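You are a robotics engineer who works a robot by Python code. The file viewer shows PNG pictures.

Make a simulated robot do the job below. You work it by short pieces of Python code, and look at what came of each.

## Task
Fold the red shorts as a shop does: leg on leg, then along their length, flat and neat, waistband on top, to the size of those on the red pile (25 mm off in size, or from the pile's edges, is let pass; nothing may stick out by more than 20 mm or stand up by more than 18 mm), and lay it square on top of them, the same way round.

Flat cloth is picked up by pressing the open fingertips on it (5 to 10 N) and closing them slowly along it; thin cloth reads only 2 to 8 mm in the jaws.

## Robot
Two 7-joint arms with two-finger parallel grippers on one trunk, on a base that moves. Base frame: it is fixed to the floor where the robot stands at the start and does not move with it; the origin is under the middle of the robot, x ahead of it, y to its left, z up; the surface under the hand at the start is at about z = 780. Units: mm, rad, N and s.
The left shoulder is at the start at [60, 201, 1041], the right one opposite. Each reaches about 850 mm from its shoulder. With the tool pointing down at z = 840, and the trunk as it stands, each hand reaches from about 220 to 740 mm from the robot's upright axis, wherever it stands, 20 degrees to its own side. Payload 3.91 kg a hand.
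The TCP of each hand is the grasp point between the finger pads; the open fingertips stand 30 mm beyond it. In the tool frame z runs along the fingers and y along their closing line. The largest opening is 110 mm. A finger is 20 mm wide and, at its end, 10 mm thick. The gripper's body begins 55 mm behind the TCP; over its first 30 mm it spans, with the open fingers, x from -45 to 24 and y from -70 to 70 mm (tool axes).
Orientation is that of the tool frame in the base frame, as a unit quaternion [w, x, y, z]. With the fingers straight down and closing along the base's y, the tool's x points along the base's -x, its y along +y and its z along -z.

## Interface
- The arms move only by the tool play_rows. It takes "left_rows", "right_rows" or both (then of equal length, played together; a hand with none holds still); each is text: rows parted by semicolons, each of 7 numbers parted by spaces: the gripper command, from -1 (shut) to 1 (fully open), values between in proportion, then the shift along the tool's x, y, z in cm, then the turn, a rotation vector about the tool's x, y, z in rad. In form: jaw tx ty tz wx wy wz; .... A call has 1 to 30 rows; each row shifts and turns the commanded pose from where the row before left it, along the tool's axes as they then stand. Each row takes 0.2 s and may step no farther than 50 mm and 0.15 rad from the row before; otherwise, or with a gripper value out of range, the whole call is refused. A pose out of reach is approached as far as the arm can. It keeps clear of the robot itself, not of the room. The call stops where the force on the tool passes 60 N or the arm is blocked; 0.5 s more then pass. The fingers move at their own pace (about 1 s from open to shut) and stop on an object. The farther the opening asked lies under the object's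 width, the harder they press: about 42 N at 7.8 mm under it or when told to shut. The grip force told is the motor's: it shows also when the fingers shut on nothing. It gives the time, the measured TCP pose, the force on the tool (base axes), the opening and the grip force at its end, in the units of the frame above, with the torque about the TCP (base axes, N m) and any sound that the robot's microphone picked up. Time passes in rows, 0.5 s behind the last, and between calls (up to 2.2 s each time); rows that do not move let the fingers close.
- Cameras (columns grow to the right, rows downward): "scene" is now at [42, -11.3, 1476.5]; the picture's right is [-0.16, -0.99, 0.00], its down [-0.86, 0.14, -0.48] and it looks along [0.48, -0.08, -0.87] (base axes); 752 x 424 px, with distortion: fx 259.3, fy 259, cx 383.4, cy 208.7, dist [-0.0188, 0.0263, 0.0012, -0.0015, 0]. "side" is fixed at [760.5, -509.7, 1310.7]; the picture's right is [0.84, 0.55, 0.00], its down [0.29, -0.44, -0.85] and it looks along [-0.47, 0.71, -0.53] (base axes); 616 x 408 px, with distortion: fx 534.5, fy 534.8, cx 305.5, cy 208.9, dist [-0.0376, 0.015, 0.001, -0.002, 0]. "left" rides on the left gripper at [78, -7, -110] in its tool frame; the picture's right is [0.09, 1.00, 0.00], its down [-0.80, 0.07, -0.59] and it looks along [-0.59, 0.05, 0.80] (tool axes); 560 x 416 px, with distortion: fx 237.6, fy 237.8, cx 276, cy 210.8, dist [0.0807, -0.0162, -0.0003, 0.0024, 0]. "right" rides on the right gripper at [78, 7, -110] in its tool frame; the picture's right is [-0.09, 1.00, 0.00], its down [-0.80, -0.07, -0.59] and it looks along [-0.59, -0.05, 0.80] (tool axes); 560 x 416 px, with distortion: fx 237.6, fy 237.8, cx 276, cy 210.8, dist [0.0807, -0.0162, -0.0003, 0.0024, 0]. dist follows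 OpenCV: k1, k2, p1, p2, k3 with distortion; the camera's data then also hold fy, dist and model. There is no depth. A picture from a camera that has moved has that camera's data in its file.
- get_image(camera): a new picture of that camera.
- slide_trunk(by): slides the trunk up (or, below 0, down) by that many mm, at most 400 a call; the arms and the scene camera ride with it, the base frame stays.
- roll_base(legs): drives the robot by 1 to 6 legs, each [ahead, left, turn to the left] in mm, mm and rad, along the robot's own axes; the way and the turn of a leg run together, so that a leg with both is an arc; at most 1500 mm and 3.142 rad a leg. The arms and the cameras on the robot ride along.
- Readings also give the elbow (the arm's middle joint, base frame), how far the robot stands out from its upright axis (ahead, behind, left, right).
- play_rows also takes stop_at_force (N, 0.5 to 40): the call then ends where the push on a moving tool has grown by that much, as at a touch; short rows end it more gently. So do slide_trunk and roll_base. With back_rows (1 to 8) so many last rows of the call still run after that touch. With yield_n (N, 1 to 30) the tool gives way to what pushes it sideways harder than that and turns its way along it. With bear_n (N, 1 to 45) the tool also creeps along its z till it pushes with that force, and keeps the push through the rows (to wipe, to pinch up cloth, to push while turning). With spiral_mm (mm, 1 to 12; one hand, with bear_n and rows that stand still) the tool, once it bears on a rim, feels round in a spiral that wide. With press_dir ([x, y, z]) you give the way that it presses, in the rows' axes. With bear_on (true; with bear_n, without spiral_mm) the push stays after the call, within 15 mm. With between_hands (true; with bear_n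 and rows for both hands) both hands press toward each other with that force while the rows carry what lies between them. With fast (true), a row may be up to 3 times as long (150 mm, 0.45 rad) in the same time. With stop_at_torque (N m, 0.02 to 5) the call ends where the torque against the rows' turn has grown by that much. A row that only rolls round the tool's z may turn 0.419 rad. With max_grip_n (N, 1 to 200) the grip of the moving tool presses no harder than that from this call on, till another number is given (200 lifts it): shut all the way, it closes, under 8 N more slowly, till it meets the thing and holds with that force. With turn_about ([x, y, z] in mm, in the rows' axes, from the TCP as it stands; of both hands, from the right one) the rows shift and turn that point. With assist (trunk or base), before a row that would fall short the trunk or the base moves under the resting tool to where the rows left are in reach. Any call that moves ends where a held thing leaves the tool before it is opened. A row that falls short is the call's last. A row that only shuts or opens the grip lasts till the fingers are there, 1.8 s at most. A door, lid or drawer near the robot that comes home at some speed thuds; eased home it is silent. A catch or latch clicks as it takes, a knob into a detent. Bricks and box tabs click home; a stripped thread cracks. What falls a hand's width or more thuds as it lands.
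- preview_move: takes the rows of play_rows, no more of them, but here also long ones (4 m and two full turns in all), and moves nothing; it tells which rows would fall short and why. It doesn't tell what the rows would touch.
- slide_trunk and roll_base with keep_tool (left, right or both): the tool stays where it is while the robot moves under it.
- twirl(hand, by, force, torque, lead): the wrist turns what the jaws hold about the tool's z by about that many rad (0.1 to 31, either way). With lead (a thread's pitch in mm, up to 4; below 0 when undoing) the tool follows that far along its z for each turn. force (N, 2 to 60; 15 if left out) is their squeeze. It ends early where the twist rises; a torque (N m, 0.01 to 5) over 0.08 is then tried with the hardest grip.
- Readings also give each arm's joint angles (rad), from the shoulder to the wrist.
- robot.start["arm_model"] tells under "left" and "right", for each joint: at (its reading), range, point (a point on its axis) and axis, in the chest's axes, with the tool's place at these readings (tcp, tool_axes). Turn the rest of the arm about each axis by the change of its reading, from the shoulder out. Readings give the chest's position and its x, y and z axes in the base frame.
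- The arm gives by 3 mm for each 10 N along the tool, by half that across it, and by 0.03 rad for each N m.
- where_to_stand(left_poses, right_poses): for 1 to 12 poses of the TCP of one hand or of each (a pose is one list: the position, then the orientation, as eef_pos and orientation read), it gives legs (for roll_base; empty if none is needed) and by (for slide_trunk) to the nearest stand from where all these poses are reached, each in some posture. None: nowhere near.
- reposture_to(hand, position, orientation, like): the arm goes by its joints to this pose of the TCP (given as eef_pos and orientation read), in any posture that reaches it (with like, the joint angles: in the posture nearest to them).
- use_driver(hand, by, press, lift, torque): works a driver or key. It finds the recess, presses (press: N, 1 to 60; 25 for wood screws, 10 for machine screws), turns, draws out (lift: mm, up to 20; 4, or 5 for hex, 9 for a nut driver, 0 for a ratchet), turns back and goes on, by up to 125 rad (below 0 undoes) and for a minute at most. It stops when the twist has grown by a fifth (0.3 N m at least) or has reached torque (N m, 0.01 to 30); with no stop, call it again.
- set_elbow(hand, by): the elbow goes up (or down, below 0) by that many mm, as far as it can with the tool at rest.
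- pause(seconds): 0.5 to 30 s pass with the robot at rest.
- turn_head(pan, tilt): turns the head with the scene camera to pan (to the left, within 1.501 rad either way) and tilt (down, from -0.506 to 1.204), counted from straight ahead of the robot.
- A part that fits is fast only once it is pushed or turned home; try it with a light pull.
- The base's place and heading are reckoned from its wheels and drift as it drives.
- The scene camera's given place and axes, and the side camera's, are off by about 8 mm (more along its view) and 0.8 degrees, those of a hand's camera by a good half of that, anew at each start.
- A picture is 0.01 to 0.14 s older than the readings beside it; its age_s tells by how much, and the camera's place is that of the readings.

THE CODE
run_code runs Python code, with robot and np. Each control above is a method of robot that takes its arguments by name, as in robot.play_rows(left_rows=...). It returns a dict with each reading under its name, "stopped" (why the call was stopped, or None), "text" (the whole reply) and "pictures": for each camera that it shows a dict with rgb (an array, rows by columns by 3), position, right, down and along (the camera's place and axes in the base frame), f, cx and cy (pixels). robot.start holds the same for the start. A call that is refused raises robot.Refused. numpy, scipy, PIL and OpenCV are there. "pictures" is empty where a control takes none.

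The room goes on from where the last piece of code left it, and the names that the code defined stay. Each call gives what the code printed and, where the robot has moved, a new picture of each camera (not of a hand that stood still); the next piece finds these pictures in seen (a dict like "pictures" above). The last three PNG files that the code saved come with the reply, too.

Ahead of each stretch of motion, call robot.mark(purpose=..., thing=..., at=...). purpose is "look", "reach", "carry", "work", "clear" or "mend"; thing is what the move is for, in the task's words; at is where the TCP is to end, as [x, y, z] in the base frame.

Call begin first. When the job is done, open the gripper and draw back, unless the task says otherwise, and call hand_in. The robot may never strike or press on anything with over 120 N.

Request:
begin()

```text
The code runs in /workdir/runs/start0.
t: 0.0
left_eef_pos: [423.7, 137.2, 1087.8]
left_orientation: [-0.001, 0.001, 1.0, 0.0]
left_force: [0.0, 0.0, 0.0]
left_moment: [0.0, 0.0, 0.0]
left_gripper_width: 109.9
left_grip_force: 0.0
left_joint angles: [-0.435, 0.295, -0.063, 1.63, -0.314, 1.36, 0.461]
left_elbow: [149.0, 274.0, 1359.0]
right_eef_pos: [397.6, -201.2, 1055.6]
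right_orientation: [-0.001, 0.0, 1.0, 0.0]
right_force: [0.0, 0.0, 0.0]
right_moment: [0.0, 0.0, 0.0]
right_gripper_width: 109.9
right_grip_force: 0.0
right_joint angles: [-0.134, 0.176, 0.099, 1.81, -0.377, 1.262, 0.37]
right_elbow: [119.0, -307.9, 1356.0]
trunk travel left (down, up): [-485.0, 105.0]
robot x, y, heading: [1.5, -2.8, 0.0]
stands out: [470.0, 290.0, 340.0, 380.0]
chest position: [1.6, -0.2, 1040.7]
chest axes: [[1.0, 0.0, -0.0015], [0.0, 1.0, 0.0002], [0.0015, -0.0002, 1.0]]
head pan, tilt: [-0.155, 1.063]
at 0 s; pictures: scene, right, left, side
```

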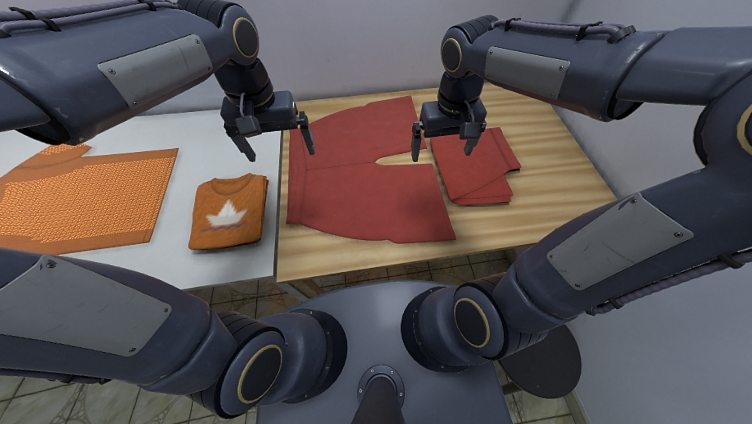

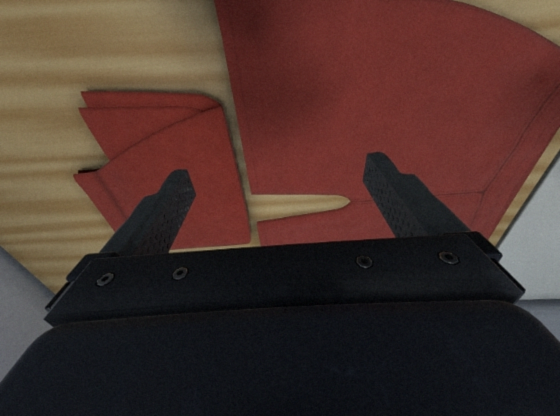

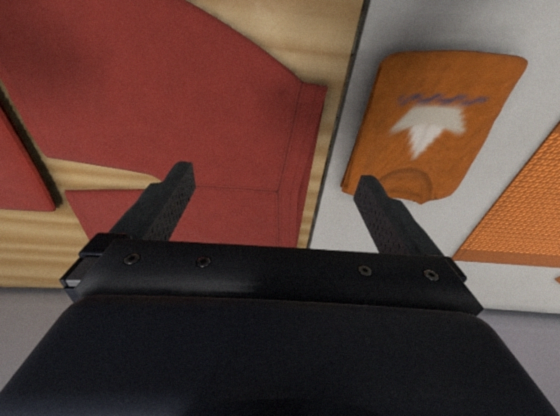

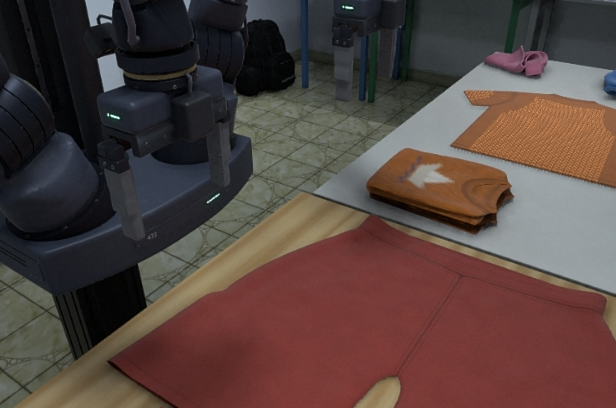

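```python
import numpy as np, cv2
from PIL import Image
S=robot.start
print(S.keys())
for k,v in S['pictures'].items():
    print(k,{a:(b if a!='rgb' else b.shape) for a,b in v.items()})
print(S['arm_model'])
def up(p,box=None,s=3,name='a.png'):
    im=p['rgb']
    if box: im=im[box[1]:box[3],box[0]:box[2]]
    im=cv2.resize(np.ascontiguousarray(im),None,fx=s,fy=s,interpolation=cv2.INTER_CUBIC)
    Image.fromarray(im).save(name)
up(S['pictures']['scene'],(260,70,620,290),4,'a.png')
up(S['pictures']['right'],(0,0,560,280),2.5,'b.png')
up(S['pictures']['left'],(0,0,560,280),2.5,'c.png')
```

```text
dict_keys(['stopped', 'text', 't', 'left_eef_pos', 'left_orientation', 'left_force', 'left_moment', 'left_gripper_width', 'left_grip_force', 'left_joint angles', 'left_elbow', 'right_eef_pos', 'right_orientation', 'right_force', 'right_moment', 'right_gripper_width', 'right_grip_force', 'right_joint angles', 'right_elbow', 'trunk travel left (down, up)', 'robot x, y, heading', 'stands out', 'chest position', 'chest axes', 'head pan, tilt', 'pictures', 'arm_model'])
scene {'position': array([  42. ,  -11.3, 1476.5]), 'right': array([-1.555e-01, -9.878e-01,  1.000e-04]), 'down': array([-0.8641,  0.136 , -0.4846]), 'along': array([ 0.4787, -0.0754, -0.8747]), 'f': 259.3, 'cx': 383.4, 'cy': 208.7, 'fy': 259.0, 'dist': array([-0.0188,  0.0263,  0.0012, -0.0015,  0.    ]), 'model': 'radial', 'age_s': 0.024, 'rgb': (424, 752, 3)}
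right {'position': array([ 319.7, -194.2, 1166.1]), 'right': array([ 0.0884,  0.996 , -0.0015]), 'down': array([ 0.8015, -0.0702,  0.5939]), 'along': array([ 0.5914, -0.0537, -0.8046]), 'f': 237.6, 'cx': 276.0, 'cy': 210.8, 'fy': 237.8, 'dist': array([ 0.0807, -0.0162, -0.0003,  0.0024,  0.    ]), 'model': 'radial', 'age_s': 0.043, 'rgb': (416, 560, 3)}
left {'position': array([ 345.2,  129. , 1197.7]), 'right': array([-0.0872,  0.9962, -0.0015]), 'down': array([0.8015, 0.0711, 0.5937]), 'along': array([ 0.5916,  0.0506, -0.8047]), 'f': 237.6, 'cx': 276.0, 'cy': 210.8, 'fy': 237.8, 'dist': array([ 0.0807, -0.0162, -0.0003,  0.0024,  0.    ]), 'model': 'radial', 'age_s': 0.04, 'rgb': (416, 560, 3)}
side {'position': array([ 760.5, -509.7, 1310.7]), 'right': array([0.8361, 0.5485, 0.    ]), 'down': array([ 0.2906, -0.443 , -0.8481]), 'along': array([-0.4652,  0.7091, -0.5298]), 'f': 534.5, 'cx': 305.5, 'cy': 208.9, 'fy': 534.8, 'dist': array([-0.0376,  0.015 ,  0.001 , -0.002 ,  0.    ]), 'model': 'radial', 'age_s': 0.035, 'rgb': (408, 616, 3)}
{'left': {'at': [-0.43476, 0.29426, -0.06231, 1.63049, -0.31416, 1.35961, 0.46129], 'range': [[-2.25147, 2.25147], [-1.46608, 2.05949], [-2.56563, 2.56563], [0.03491, 2.6529], [-2.86234, 2.86234], [-2.00713, 2.00713], [-3.00197, 3.00197]], 'point': [[58.7, 146.4, -150.9], [58.4, 201.6, 0.3], [85.0, 223.2, 95.7], [146.9, 273.8, 318.4], [234.3, 230.2, 297.7], [420.1, 137.7, 253.6], [420.2, 137.7, 183.6]], 'axis': [[-0.0014, 0.3431, 0.9393], [0.4217, 0.8519, -0.3105], [-0.2617, -0.2135, -0.9413], [0.3668, 0.88, -0.3016], [-0.8755, 0.4362, 0.2079], [0.446, 0.895, 0.0006], [-0.0019, 0.0003, 1.0]], 'slides': [False, False, False, False, False, False, False], 'tcp': [420.4, 137.6, 48.6], 'tool_axes': [[-1.0, 0.0011, -0.0019], [0.0011, 1.0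, -0.0003], [0.0019, -0.0003, -1.0]]}, 'right': {'at': [-0.13491, 0.1761, 0.09966, 1.81043, -0.37629, 1.26187, 0.36931], 'range': [[-2.25147, 2.25147], [-1.46608, 2.05949], [-2.56563, 2.56563], [0.03491, 2.6529], [-2.86234, 2.86234], [-2.00713, 2.00713], [-3.00197, 3.00197]], 'point': [[58.7, -146.1, -150.8], [58.4, -201.2, 0.3], [75.9, -233.2, 95.0], [116.6, -307.8, 315.8], [205.4, -273.6, 285.6], [394.1, -200.8, 221.4], [394.2, -200.8, 151.4]], 'axis': [[0.0014, 0.3427, -0.9394], [-0.135, 0.9309, 0.3394], [0.1722, -0.3153, 0.9333], [-0.2313, 0.9079, 0.3495], [0.8893, 0.343, -0.3025], [-0.3601, 0.9329, -0.0009], [0.0019, -0.0002, -1.0]], 'slides': [False, False, False, False, False, False, False], 'tcp': [394.5, -200.8, 16.4], 'tool_axes': [[-1.0, 0.0008, -0.0019], [0.0008, 1.0, -0.0002], [0.0019, -0.0002, -1.0]]}}
at 0 s; pictures: a.png, b.png, c.png
```

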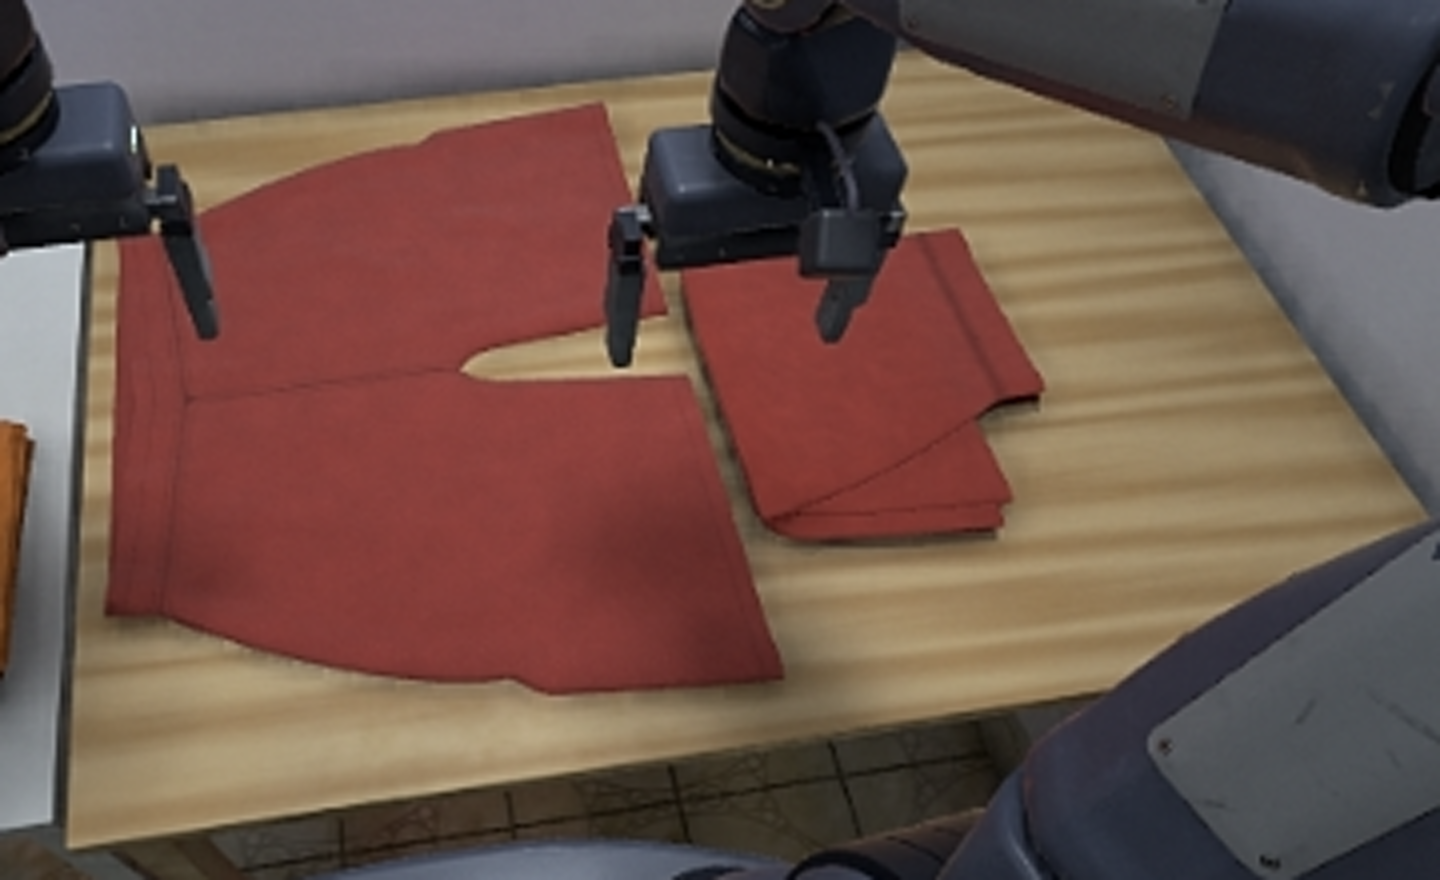

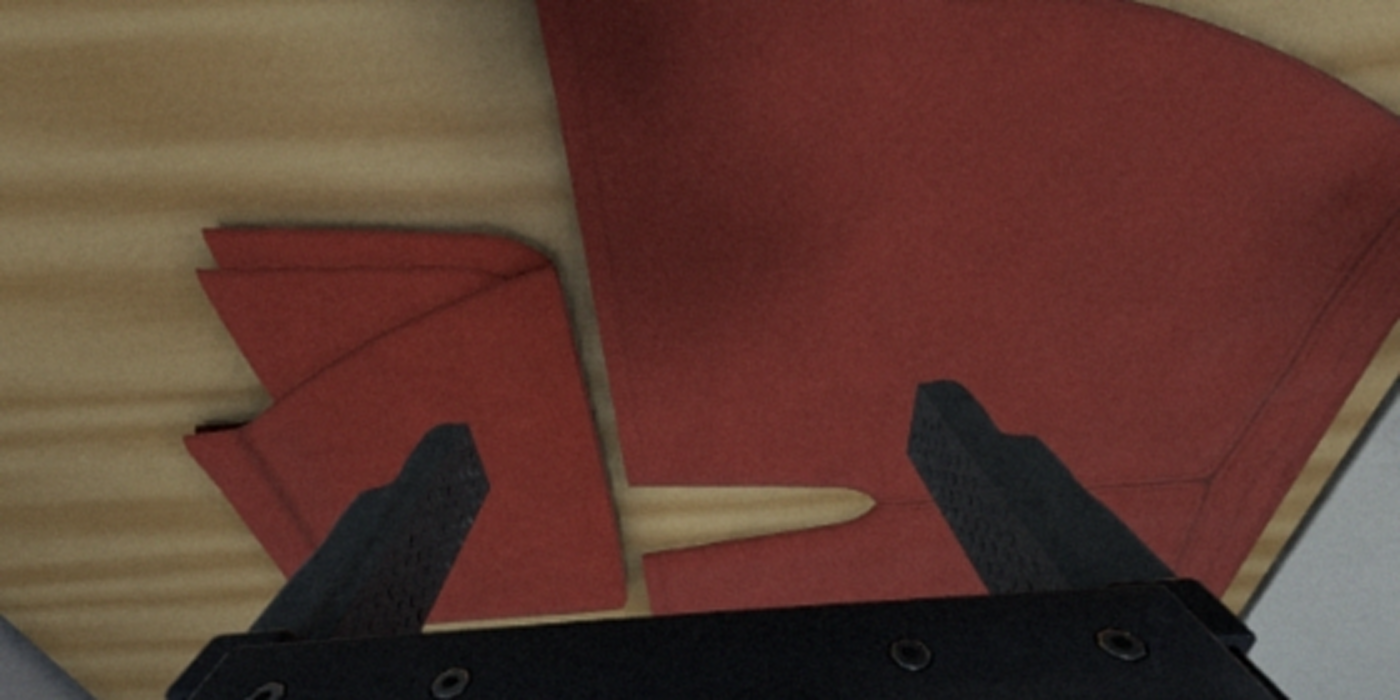

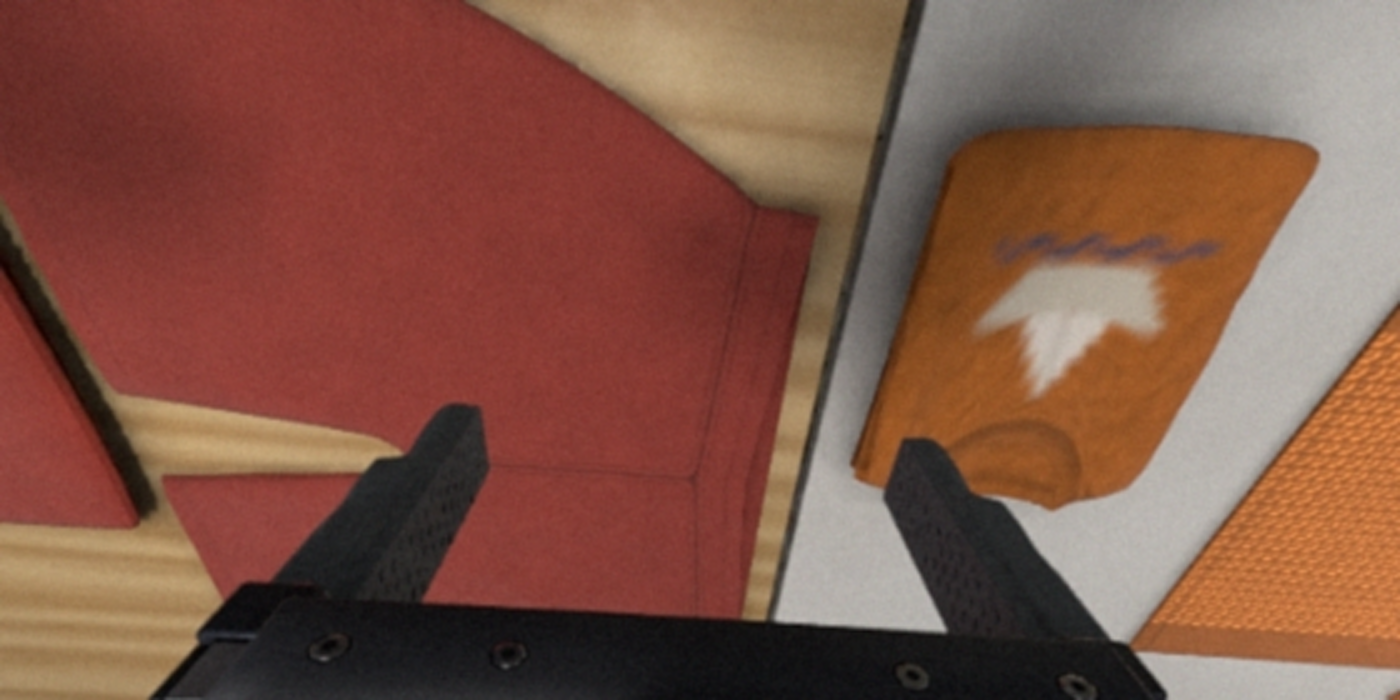

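```python
def Kd(p):
    return np.array([[p['f'],0,p['cx']],[0,p.get('fy',p['f']),p['cy']],[0,0,1.]]), np.array(p.get('dist',np.zeros(5)),float)
def Rm(p): return np.array([p['right'],p['down'],p['along']],float)
def proj(p,P):
    P=np.atleast_2d(np.array(P,float))
    c=(P-np.array(p['position']))@Rm(p).T
    K,d=Kd(p)
    x=c[:,0]/c[:,2];y=c[:,1]/c[:,2];r2=x*x+y*y
    k=1+d[0]*r2+d[1]*r2**2+d[4]*r2**3
    xd=x*k+2*d[2]*x*y+d[3]*(r2+2*x*x); yd=y*k+d[2]*(r2+2*y*y)+2*d[3]*x*y
    uv=np.stack([K[0,0]*xd+K[0,2],K[1,1]*yd+K[1,2]],1)
    uv[(c[:,2]<=0)|(r2>3.2)]=-1000
    return uv
def ray(p,uv):
    K,d=Kd(p)
    n=cv2.undistortPointsIter(np.array(uv,float).reshape(-1,1,2),K,d,None,None,(3,100,1e-9)).reshape(-1,2)
    v=np.c_[n,np.ones(len(n))]@Rm(p)
    return v/np.linalg.norm(v,axis=1)[:,None]
def onz(p,uv,z):
    v=ray(p,uv);o=np.array(p['position'])
    return o+v*((z-o[2])/v[:,2])[:,None]
def tri(obs):
    A=np.zeros((3,3));b=np.zeros(3)
    for p,uv in obs:
        v=ray(p,uv)[0];M=np.eye(3)-np.outer(v,v);A+=M;b+=M@np.array(p['position'])
    X=np.linalg.solve(A,b)
    return X,[np.round(proj(p,X)[0]-uv,1) for p,uv in obs]
def top(p,z=780,xr=(200,900),yr=(-650,250),s=1.5,name=None,grid=True,gain=1.0,polys=()):
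    xs=np.arange(xr[1],xr[0],-1/s);ys=np.arange(yr[1],yr[0],-1/s)
    X,Y=np.meshgrid(xs,ys,indexing='ij')
    uv=proj(p,np.stack([X.ravel(),Y.ravel(),np.full(X.size,z)],1)).astype(np.float32)
    im=cv2.remap(np.ascontiguousarray(p['rgb']),uv[:,0].reshape(X.shape),uv[:,1].reshape(X.shape),cv2.INTER_CUBIC)
    im=np.clip(im.astype(float)*gain,0,255).astype(np.uint8)
    if grid:
        ov=im.copy()
        for x in range(int(np.ceil(xr[0]/50)*50),xr[1],50):
            r=int(round((xr[1]-x)*s));cv2.line(ov,(0,r),(im.shape[1],r),(255,255,255),1);cv2.putText(im,str(x),(2,r-2),0,0.45,(0,255,255),1)
        for y in range(int(np.ceil(yr[0]/50)*50),yr[1],50):
            c=int(round((yr[1]-y)*s));cv2.line(ov,(c,0),(c,im.shape[0]),(255,255,255),1);cv2.putText(im,str(y),(c+2,12),0,0.45,(0,255,255),1)
        im=cv2.addWeighted(im,0.8,ov,0.2,0)
    for pl in polys:
        q=np.array([[(yr[1]-a[1])*s,(xr[1]-a[0])*s] for a in pl]).round().astype(np.int32)
        cv2.polylines(im,[q],True,(0,255,0),1)
    if name: Image.fromarray(im).save(name)
    return im
P0=S['pictures']
top(P0['scene'],name='a.png');top(P0['right'],name='b.png',gain=1.4);top(P0['side'],name='c.png',gain=1.4)
```

```text
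at 0 s; pictures: a.png, b.png, c.png
```

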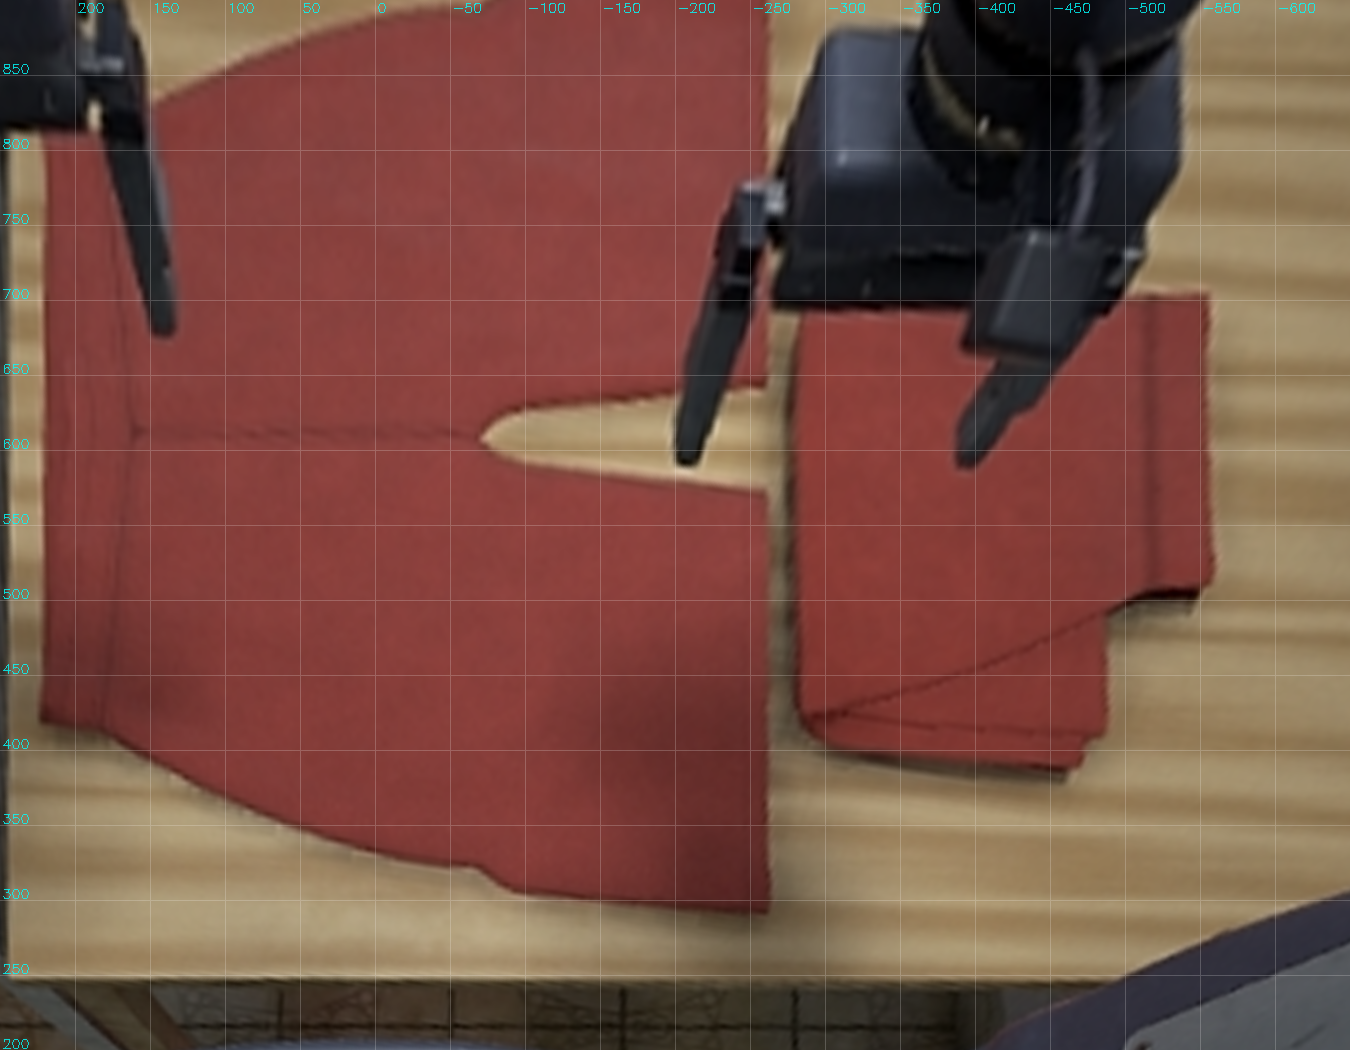

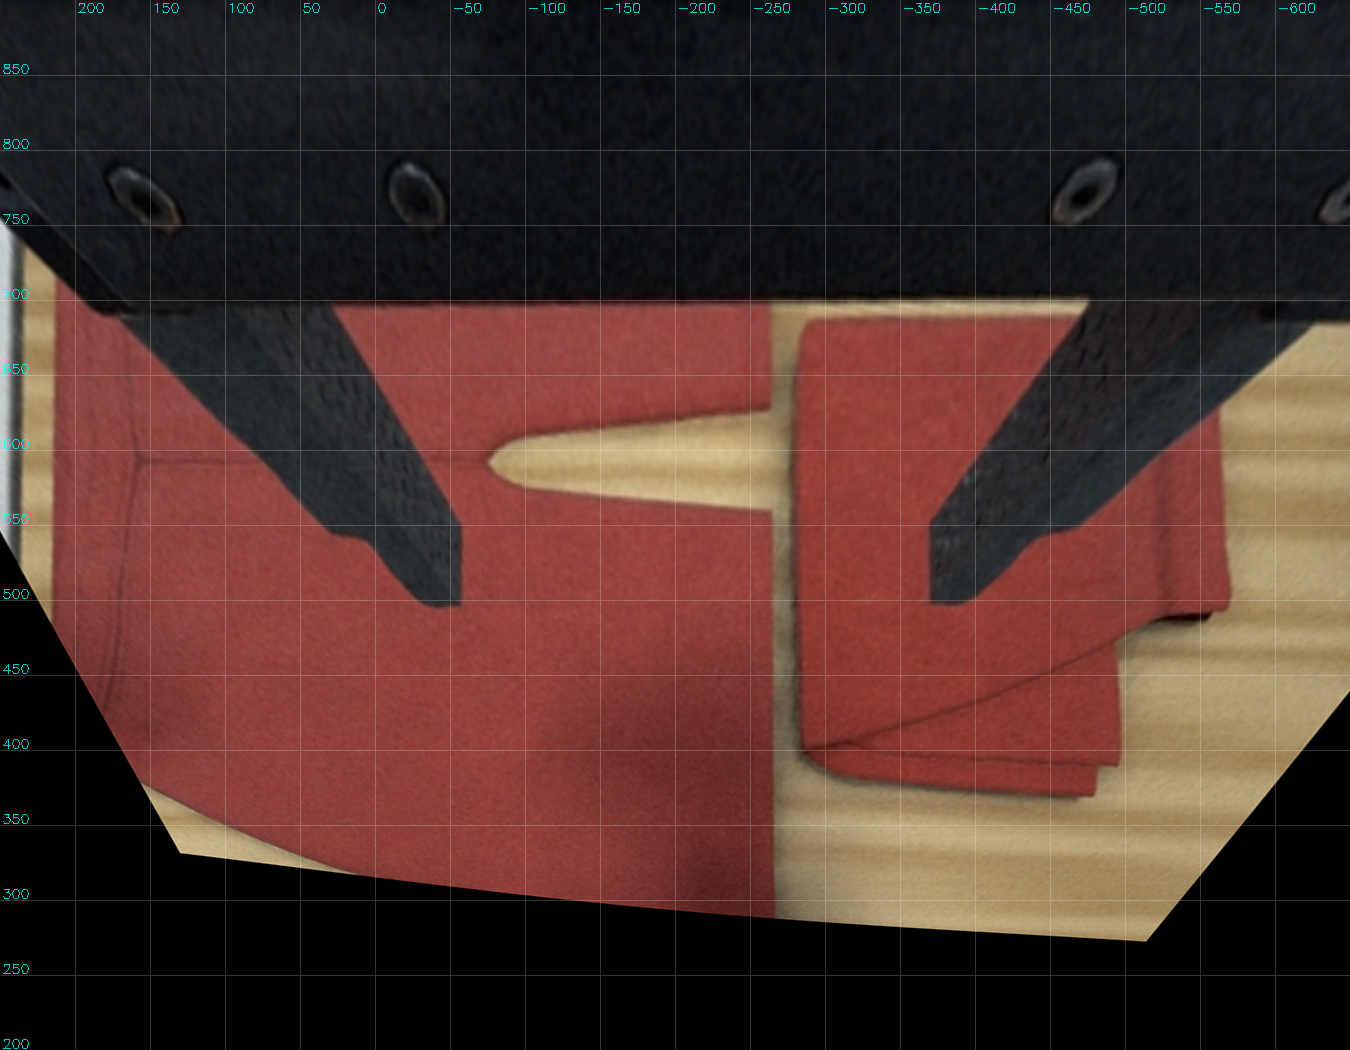

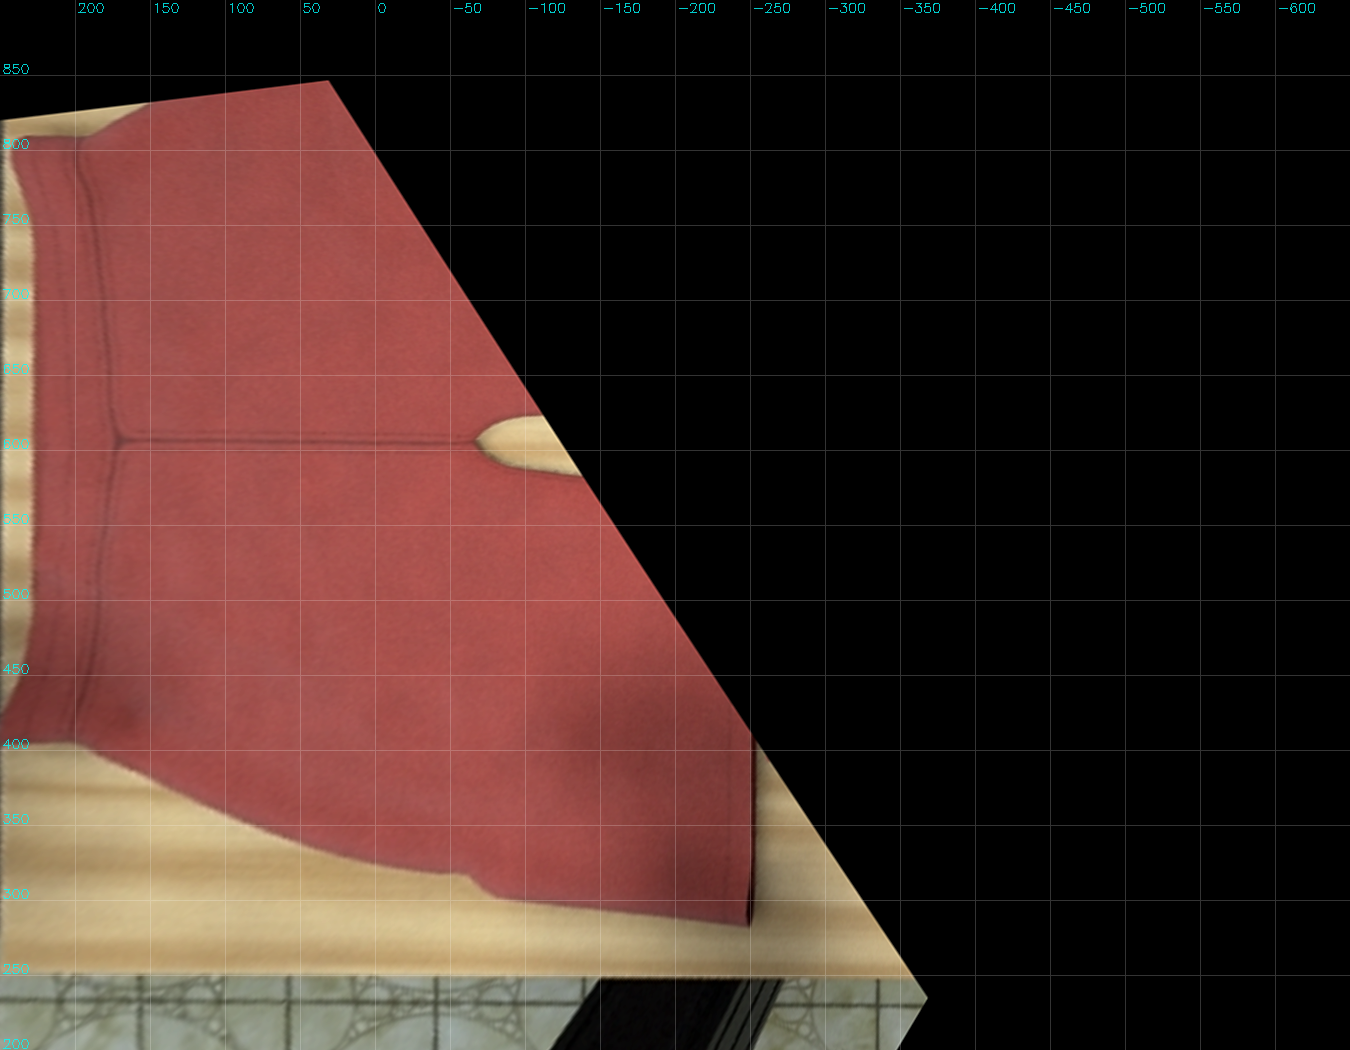

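```python
top(P0['scene'],xr=(200,1100),yr=(-850,350),s=1.2,name='a.png');top(P0['left'],xr=(200,900),yr=(-450,450),name='b.png',gain=1.4)
up(P0['side'],(300,170,616,408),4.5,'c.png')
```

```text
at 0 s; pictures: a.png, b.png, c.png
```

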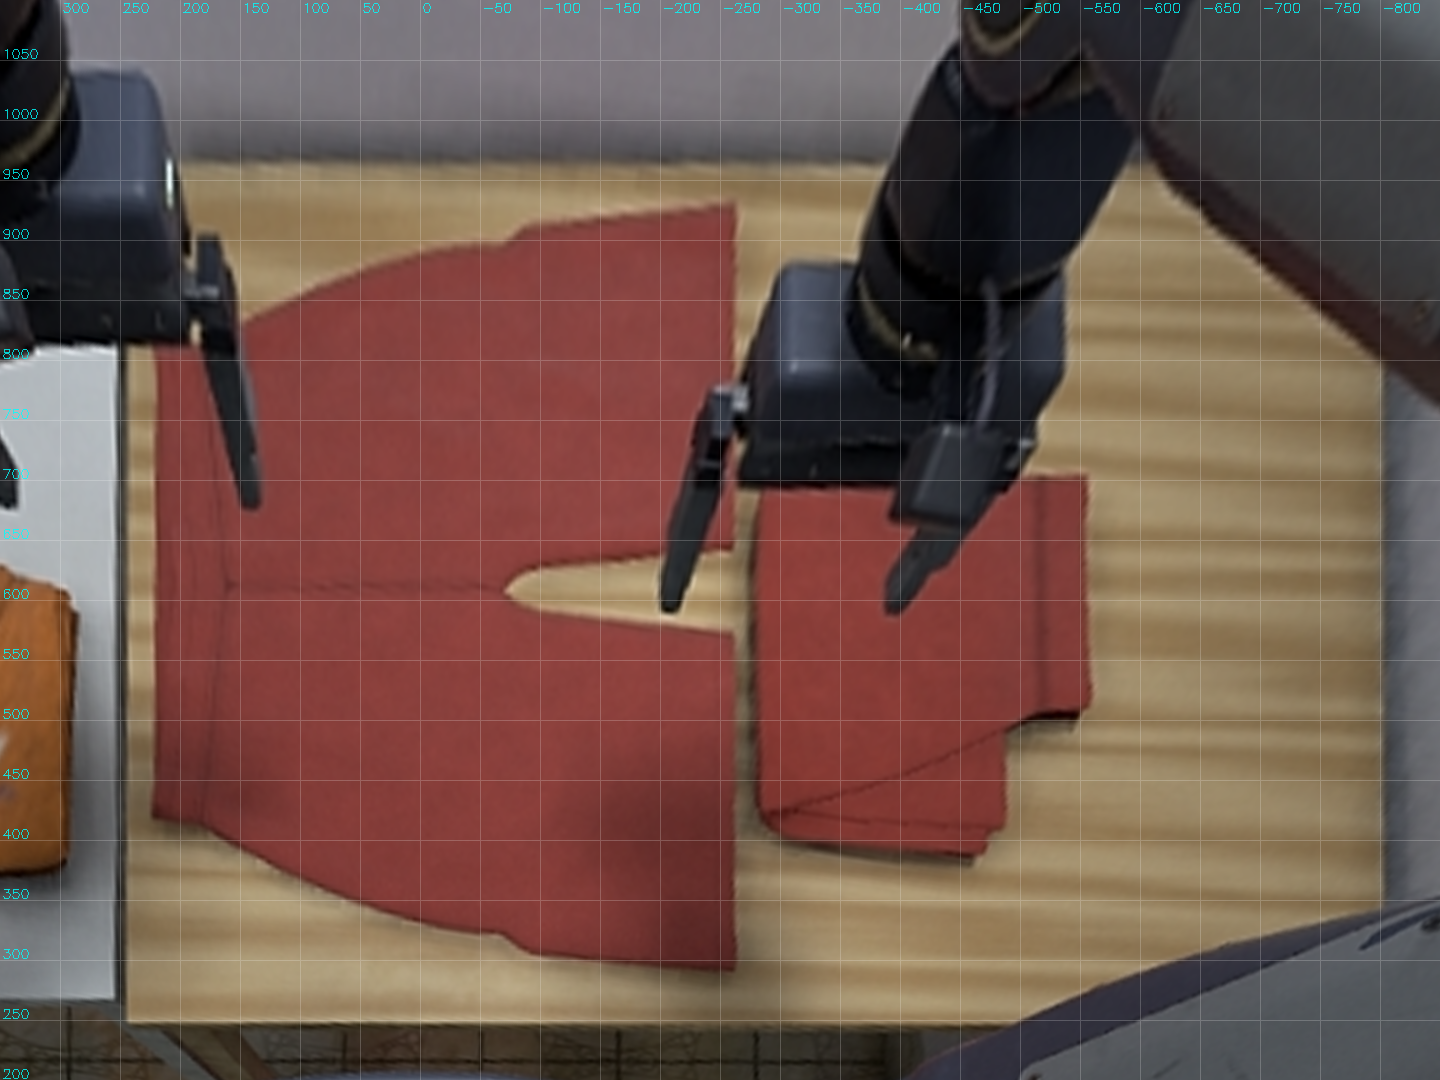

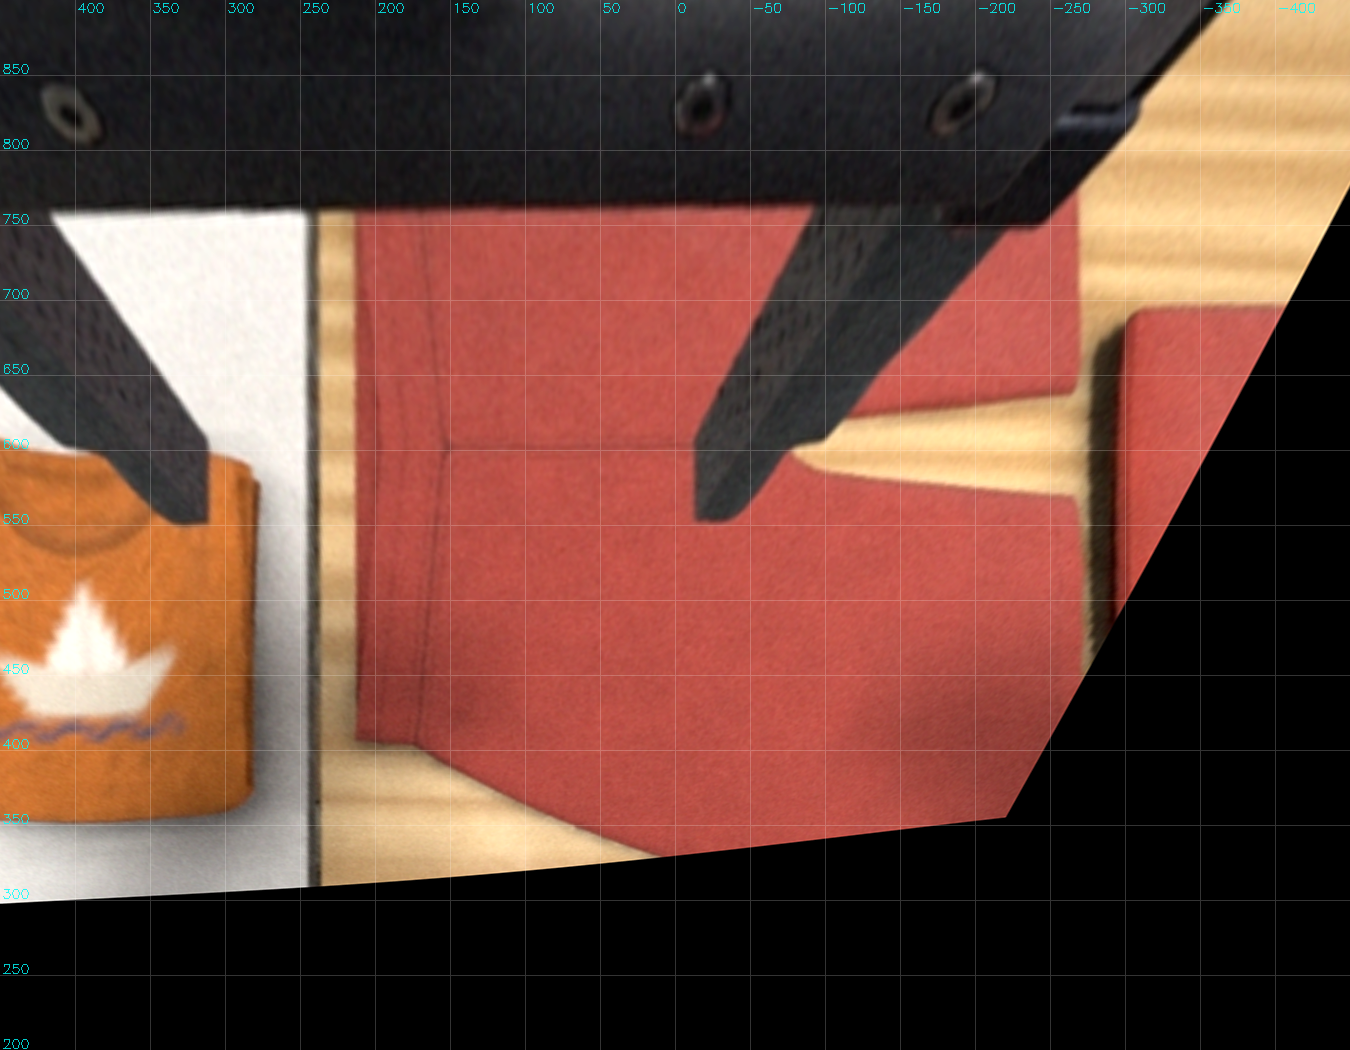

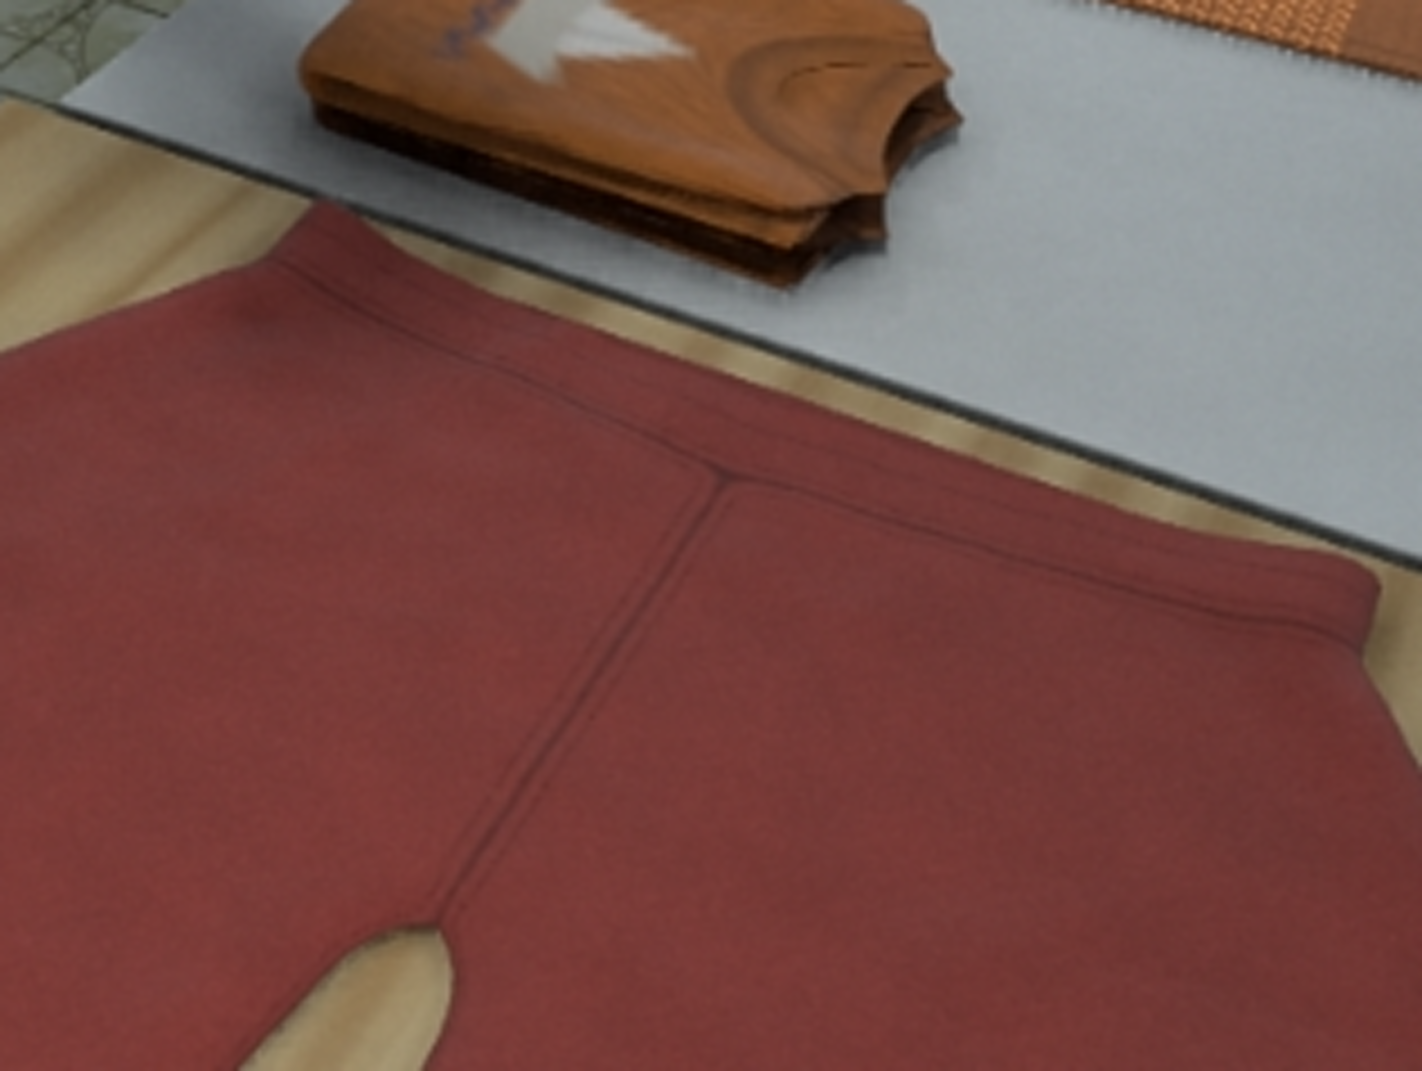

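```python
def upg(p,box,s,name,g=0.55):
    im=p['rgb'][box[1]:box[3],box[0]:box[2]]
    im=(255*(im/255.)**g).astype(np.uint8)
    Image.fromarray(cv2.resize(im,None,fx=s,fy=s,interpolation=cv2.INTER_CUBIC)).save(name)
upg(P0['side'],(0,0,400,408),3,'a.png')
upg(P0['scene'],(150,220,650,424),3,'b.png')
from scipy.spatial.transform import Rotation as Rot
def q2R(q): return Rot.from_quat([q[1],q[2],q[3],q[0]])
def R2q(R):
    x,y,z,w=R.as_quat();return [float(w),float(x),float(y),float(z)]
RD=q2R([0,0,1,0])
def ori(yaw=0,tilt=0,tdir=0):
    # yaw about z (deg); tilt: fingers point toward azimuth tdir by tilt deg
    a=np.radians(tdir); ax=np.array([np.sin(a),-np.cos(a),0])
    return Rot.from_rotvec(ax*np.radians(tilt))*Rot.from_rotvec([0,0,np.radians(yaw)])*RD
print(ori(0,30).apply([0,0,1]))
for t in (0,20,30,45):
    try:
        r=robot.where_to_stand(left_poses=[[795,190,808]+R2q(ori(0,t))],right_poses=[[900,-240,808]+R2q(ori(0,t))])
        print(t,r['text'])
    except Exception as e: print(t,e)
```

```text
[ 0.5        0.        -0.8660254]
0 legs: None
by: None
20 legs: None
by: None
30 legs: None
by: None
45 legs: None
by: None
at 0 s; pictures: scene, side, a.png, b.png
```

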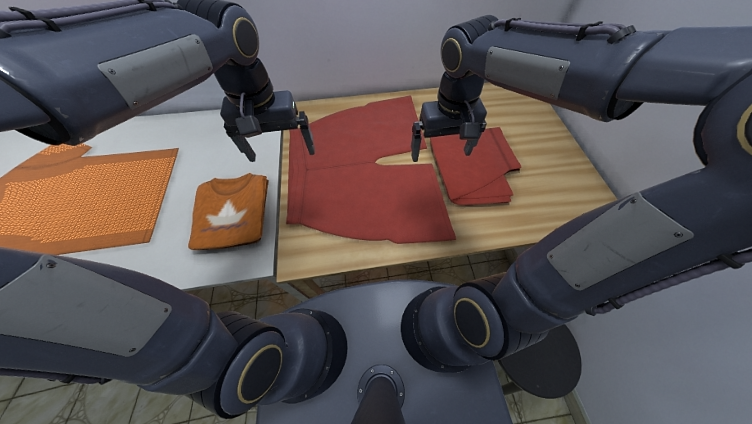

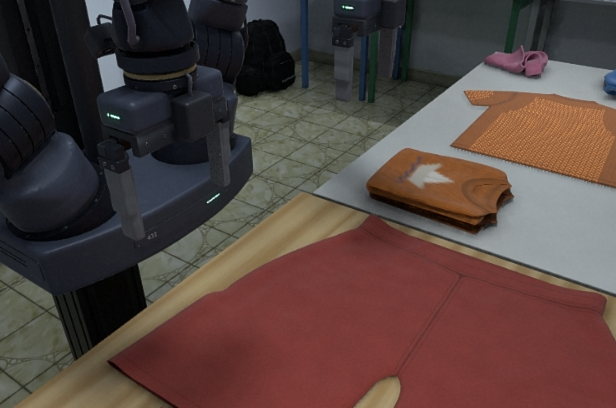

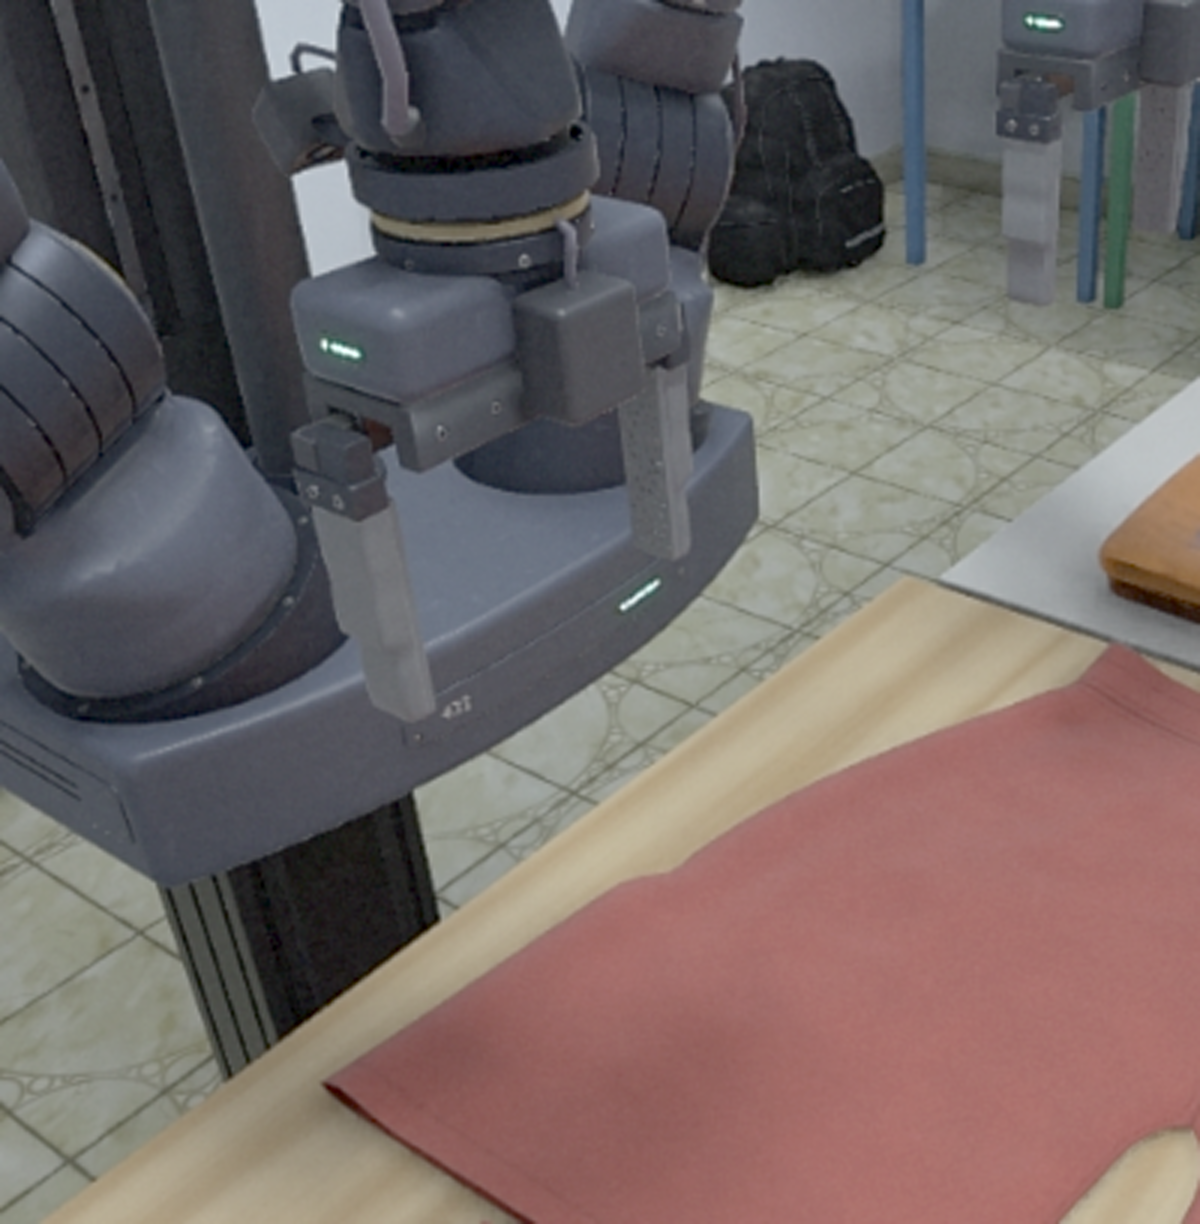

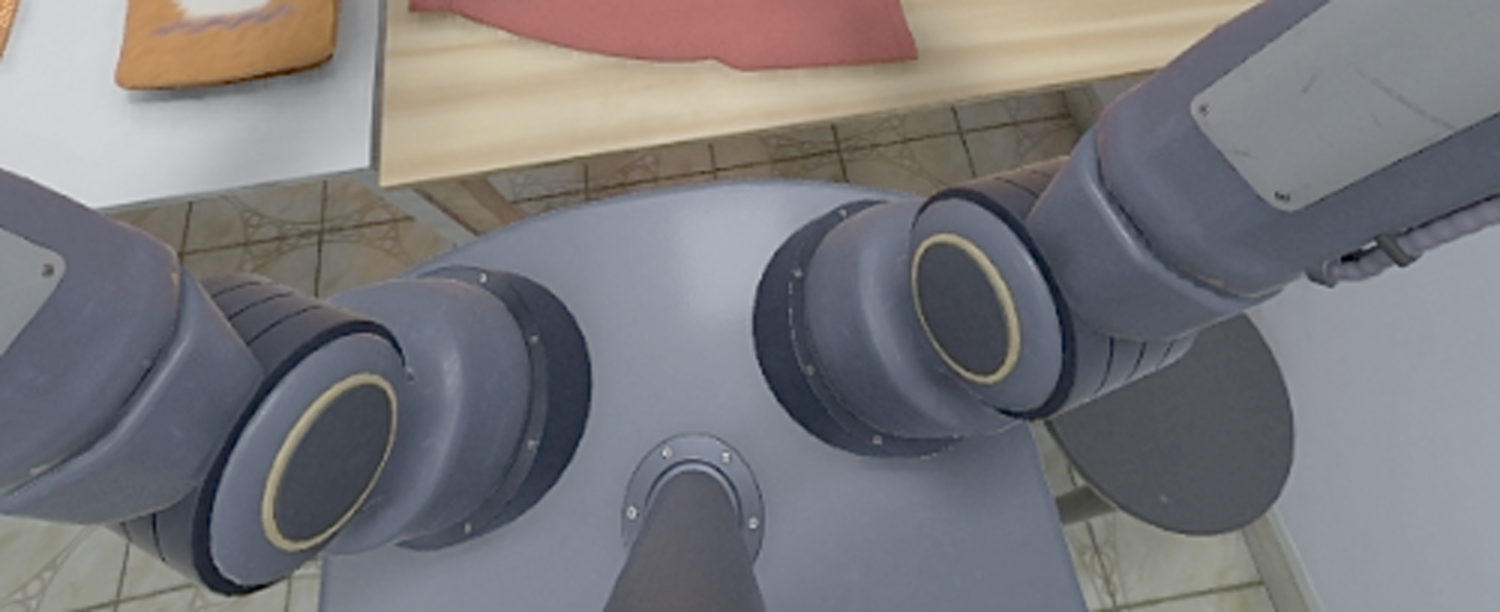

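```python
import time
t0=time.time()
for t in (0,30,50,65):
  for x in (740,800,850,900):
    try:
        r=robot.where_to_stand(right_poses=[[x,-240,780+30*np.cos(np.radians(t))+10*np.sin(np.radians(t))]+R2q(ori(0,t))])
        print(t,x,r['text'].replace('\n',' '))
    except Exception as e: print(t,e)
print(time.time()-t0)
```

```text
0 740 legs: [[0.0, 0.0, 1.047]] by: 100.0
0 800 legs: None by: None
0 850 legs: None by: None
0 900 legs: None by: None
30 740 legs: [[0.0, 0.0, 0.524]] by: 100.0
30 800 legs: [[0.0, 0.0, 1.047]] by: 100.0
30 850 legs: [[0.0, 0.0, 1.047]] by: 100.0
30 900 legs: None by: None
50 740 legs: [] by: -100.0
50 800 legs: [[0.0, 0.0, 0.524]] by: -200.0
50 850 legs: [[0.0, 0.0, 1.047]] by: -200.0
50 900 legs: [[0.0, 0.0, 1.047]] by: -200.0
65 740 legs: [] by: 0.0
65 800 legs: [[0.0, 0.0, 0.262]] by: -200.0
65 850 legs: [[0.0, 0.0, 0.524]] by: -200.0
65 900 legs: [[0.0, 0.0, 1.047]] by: -200.0
2.9255096912384033
at 0 s; pictures: scene, side
```

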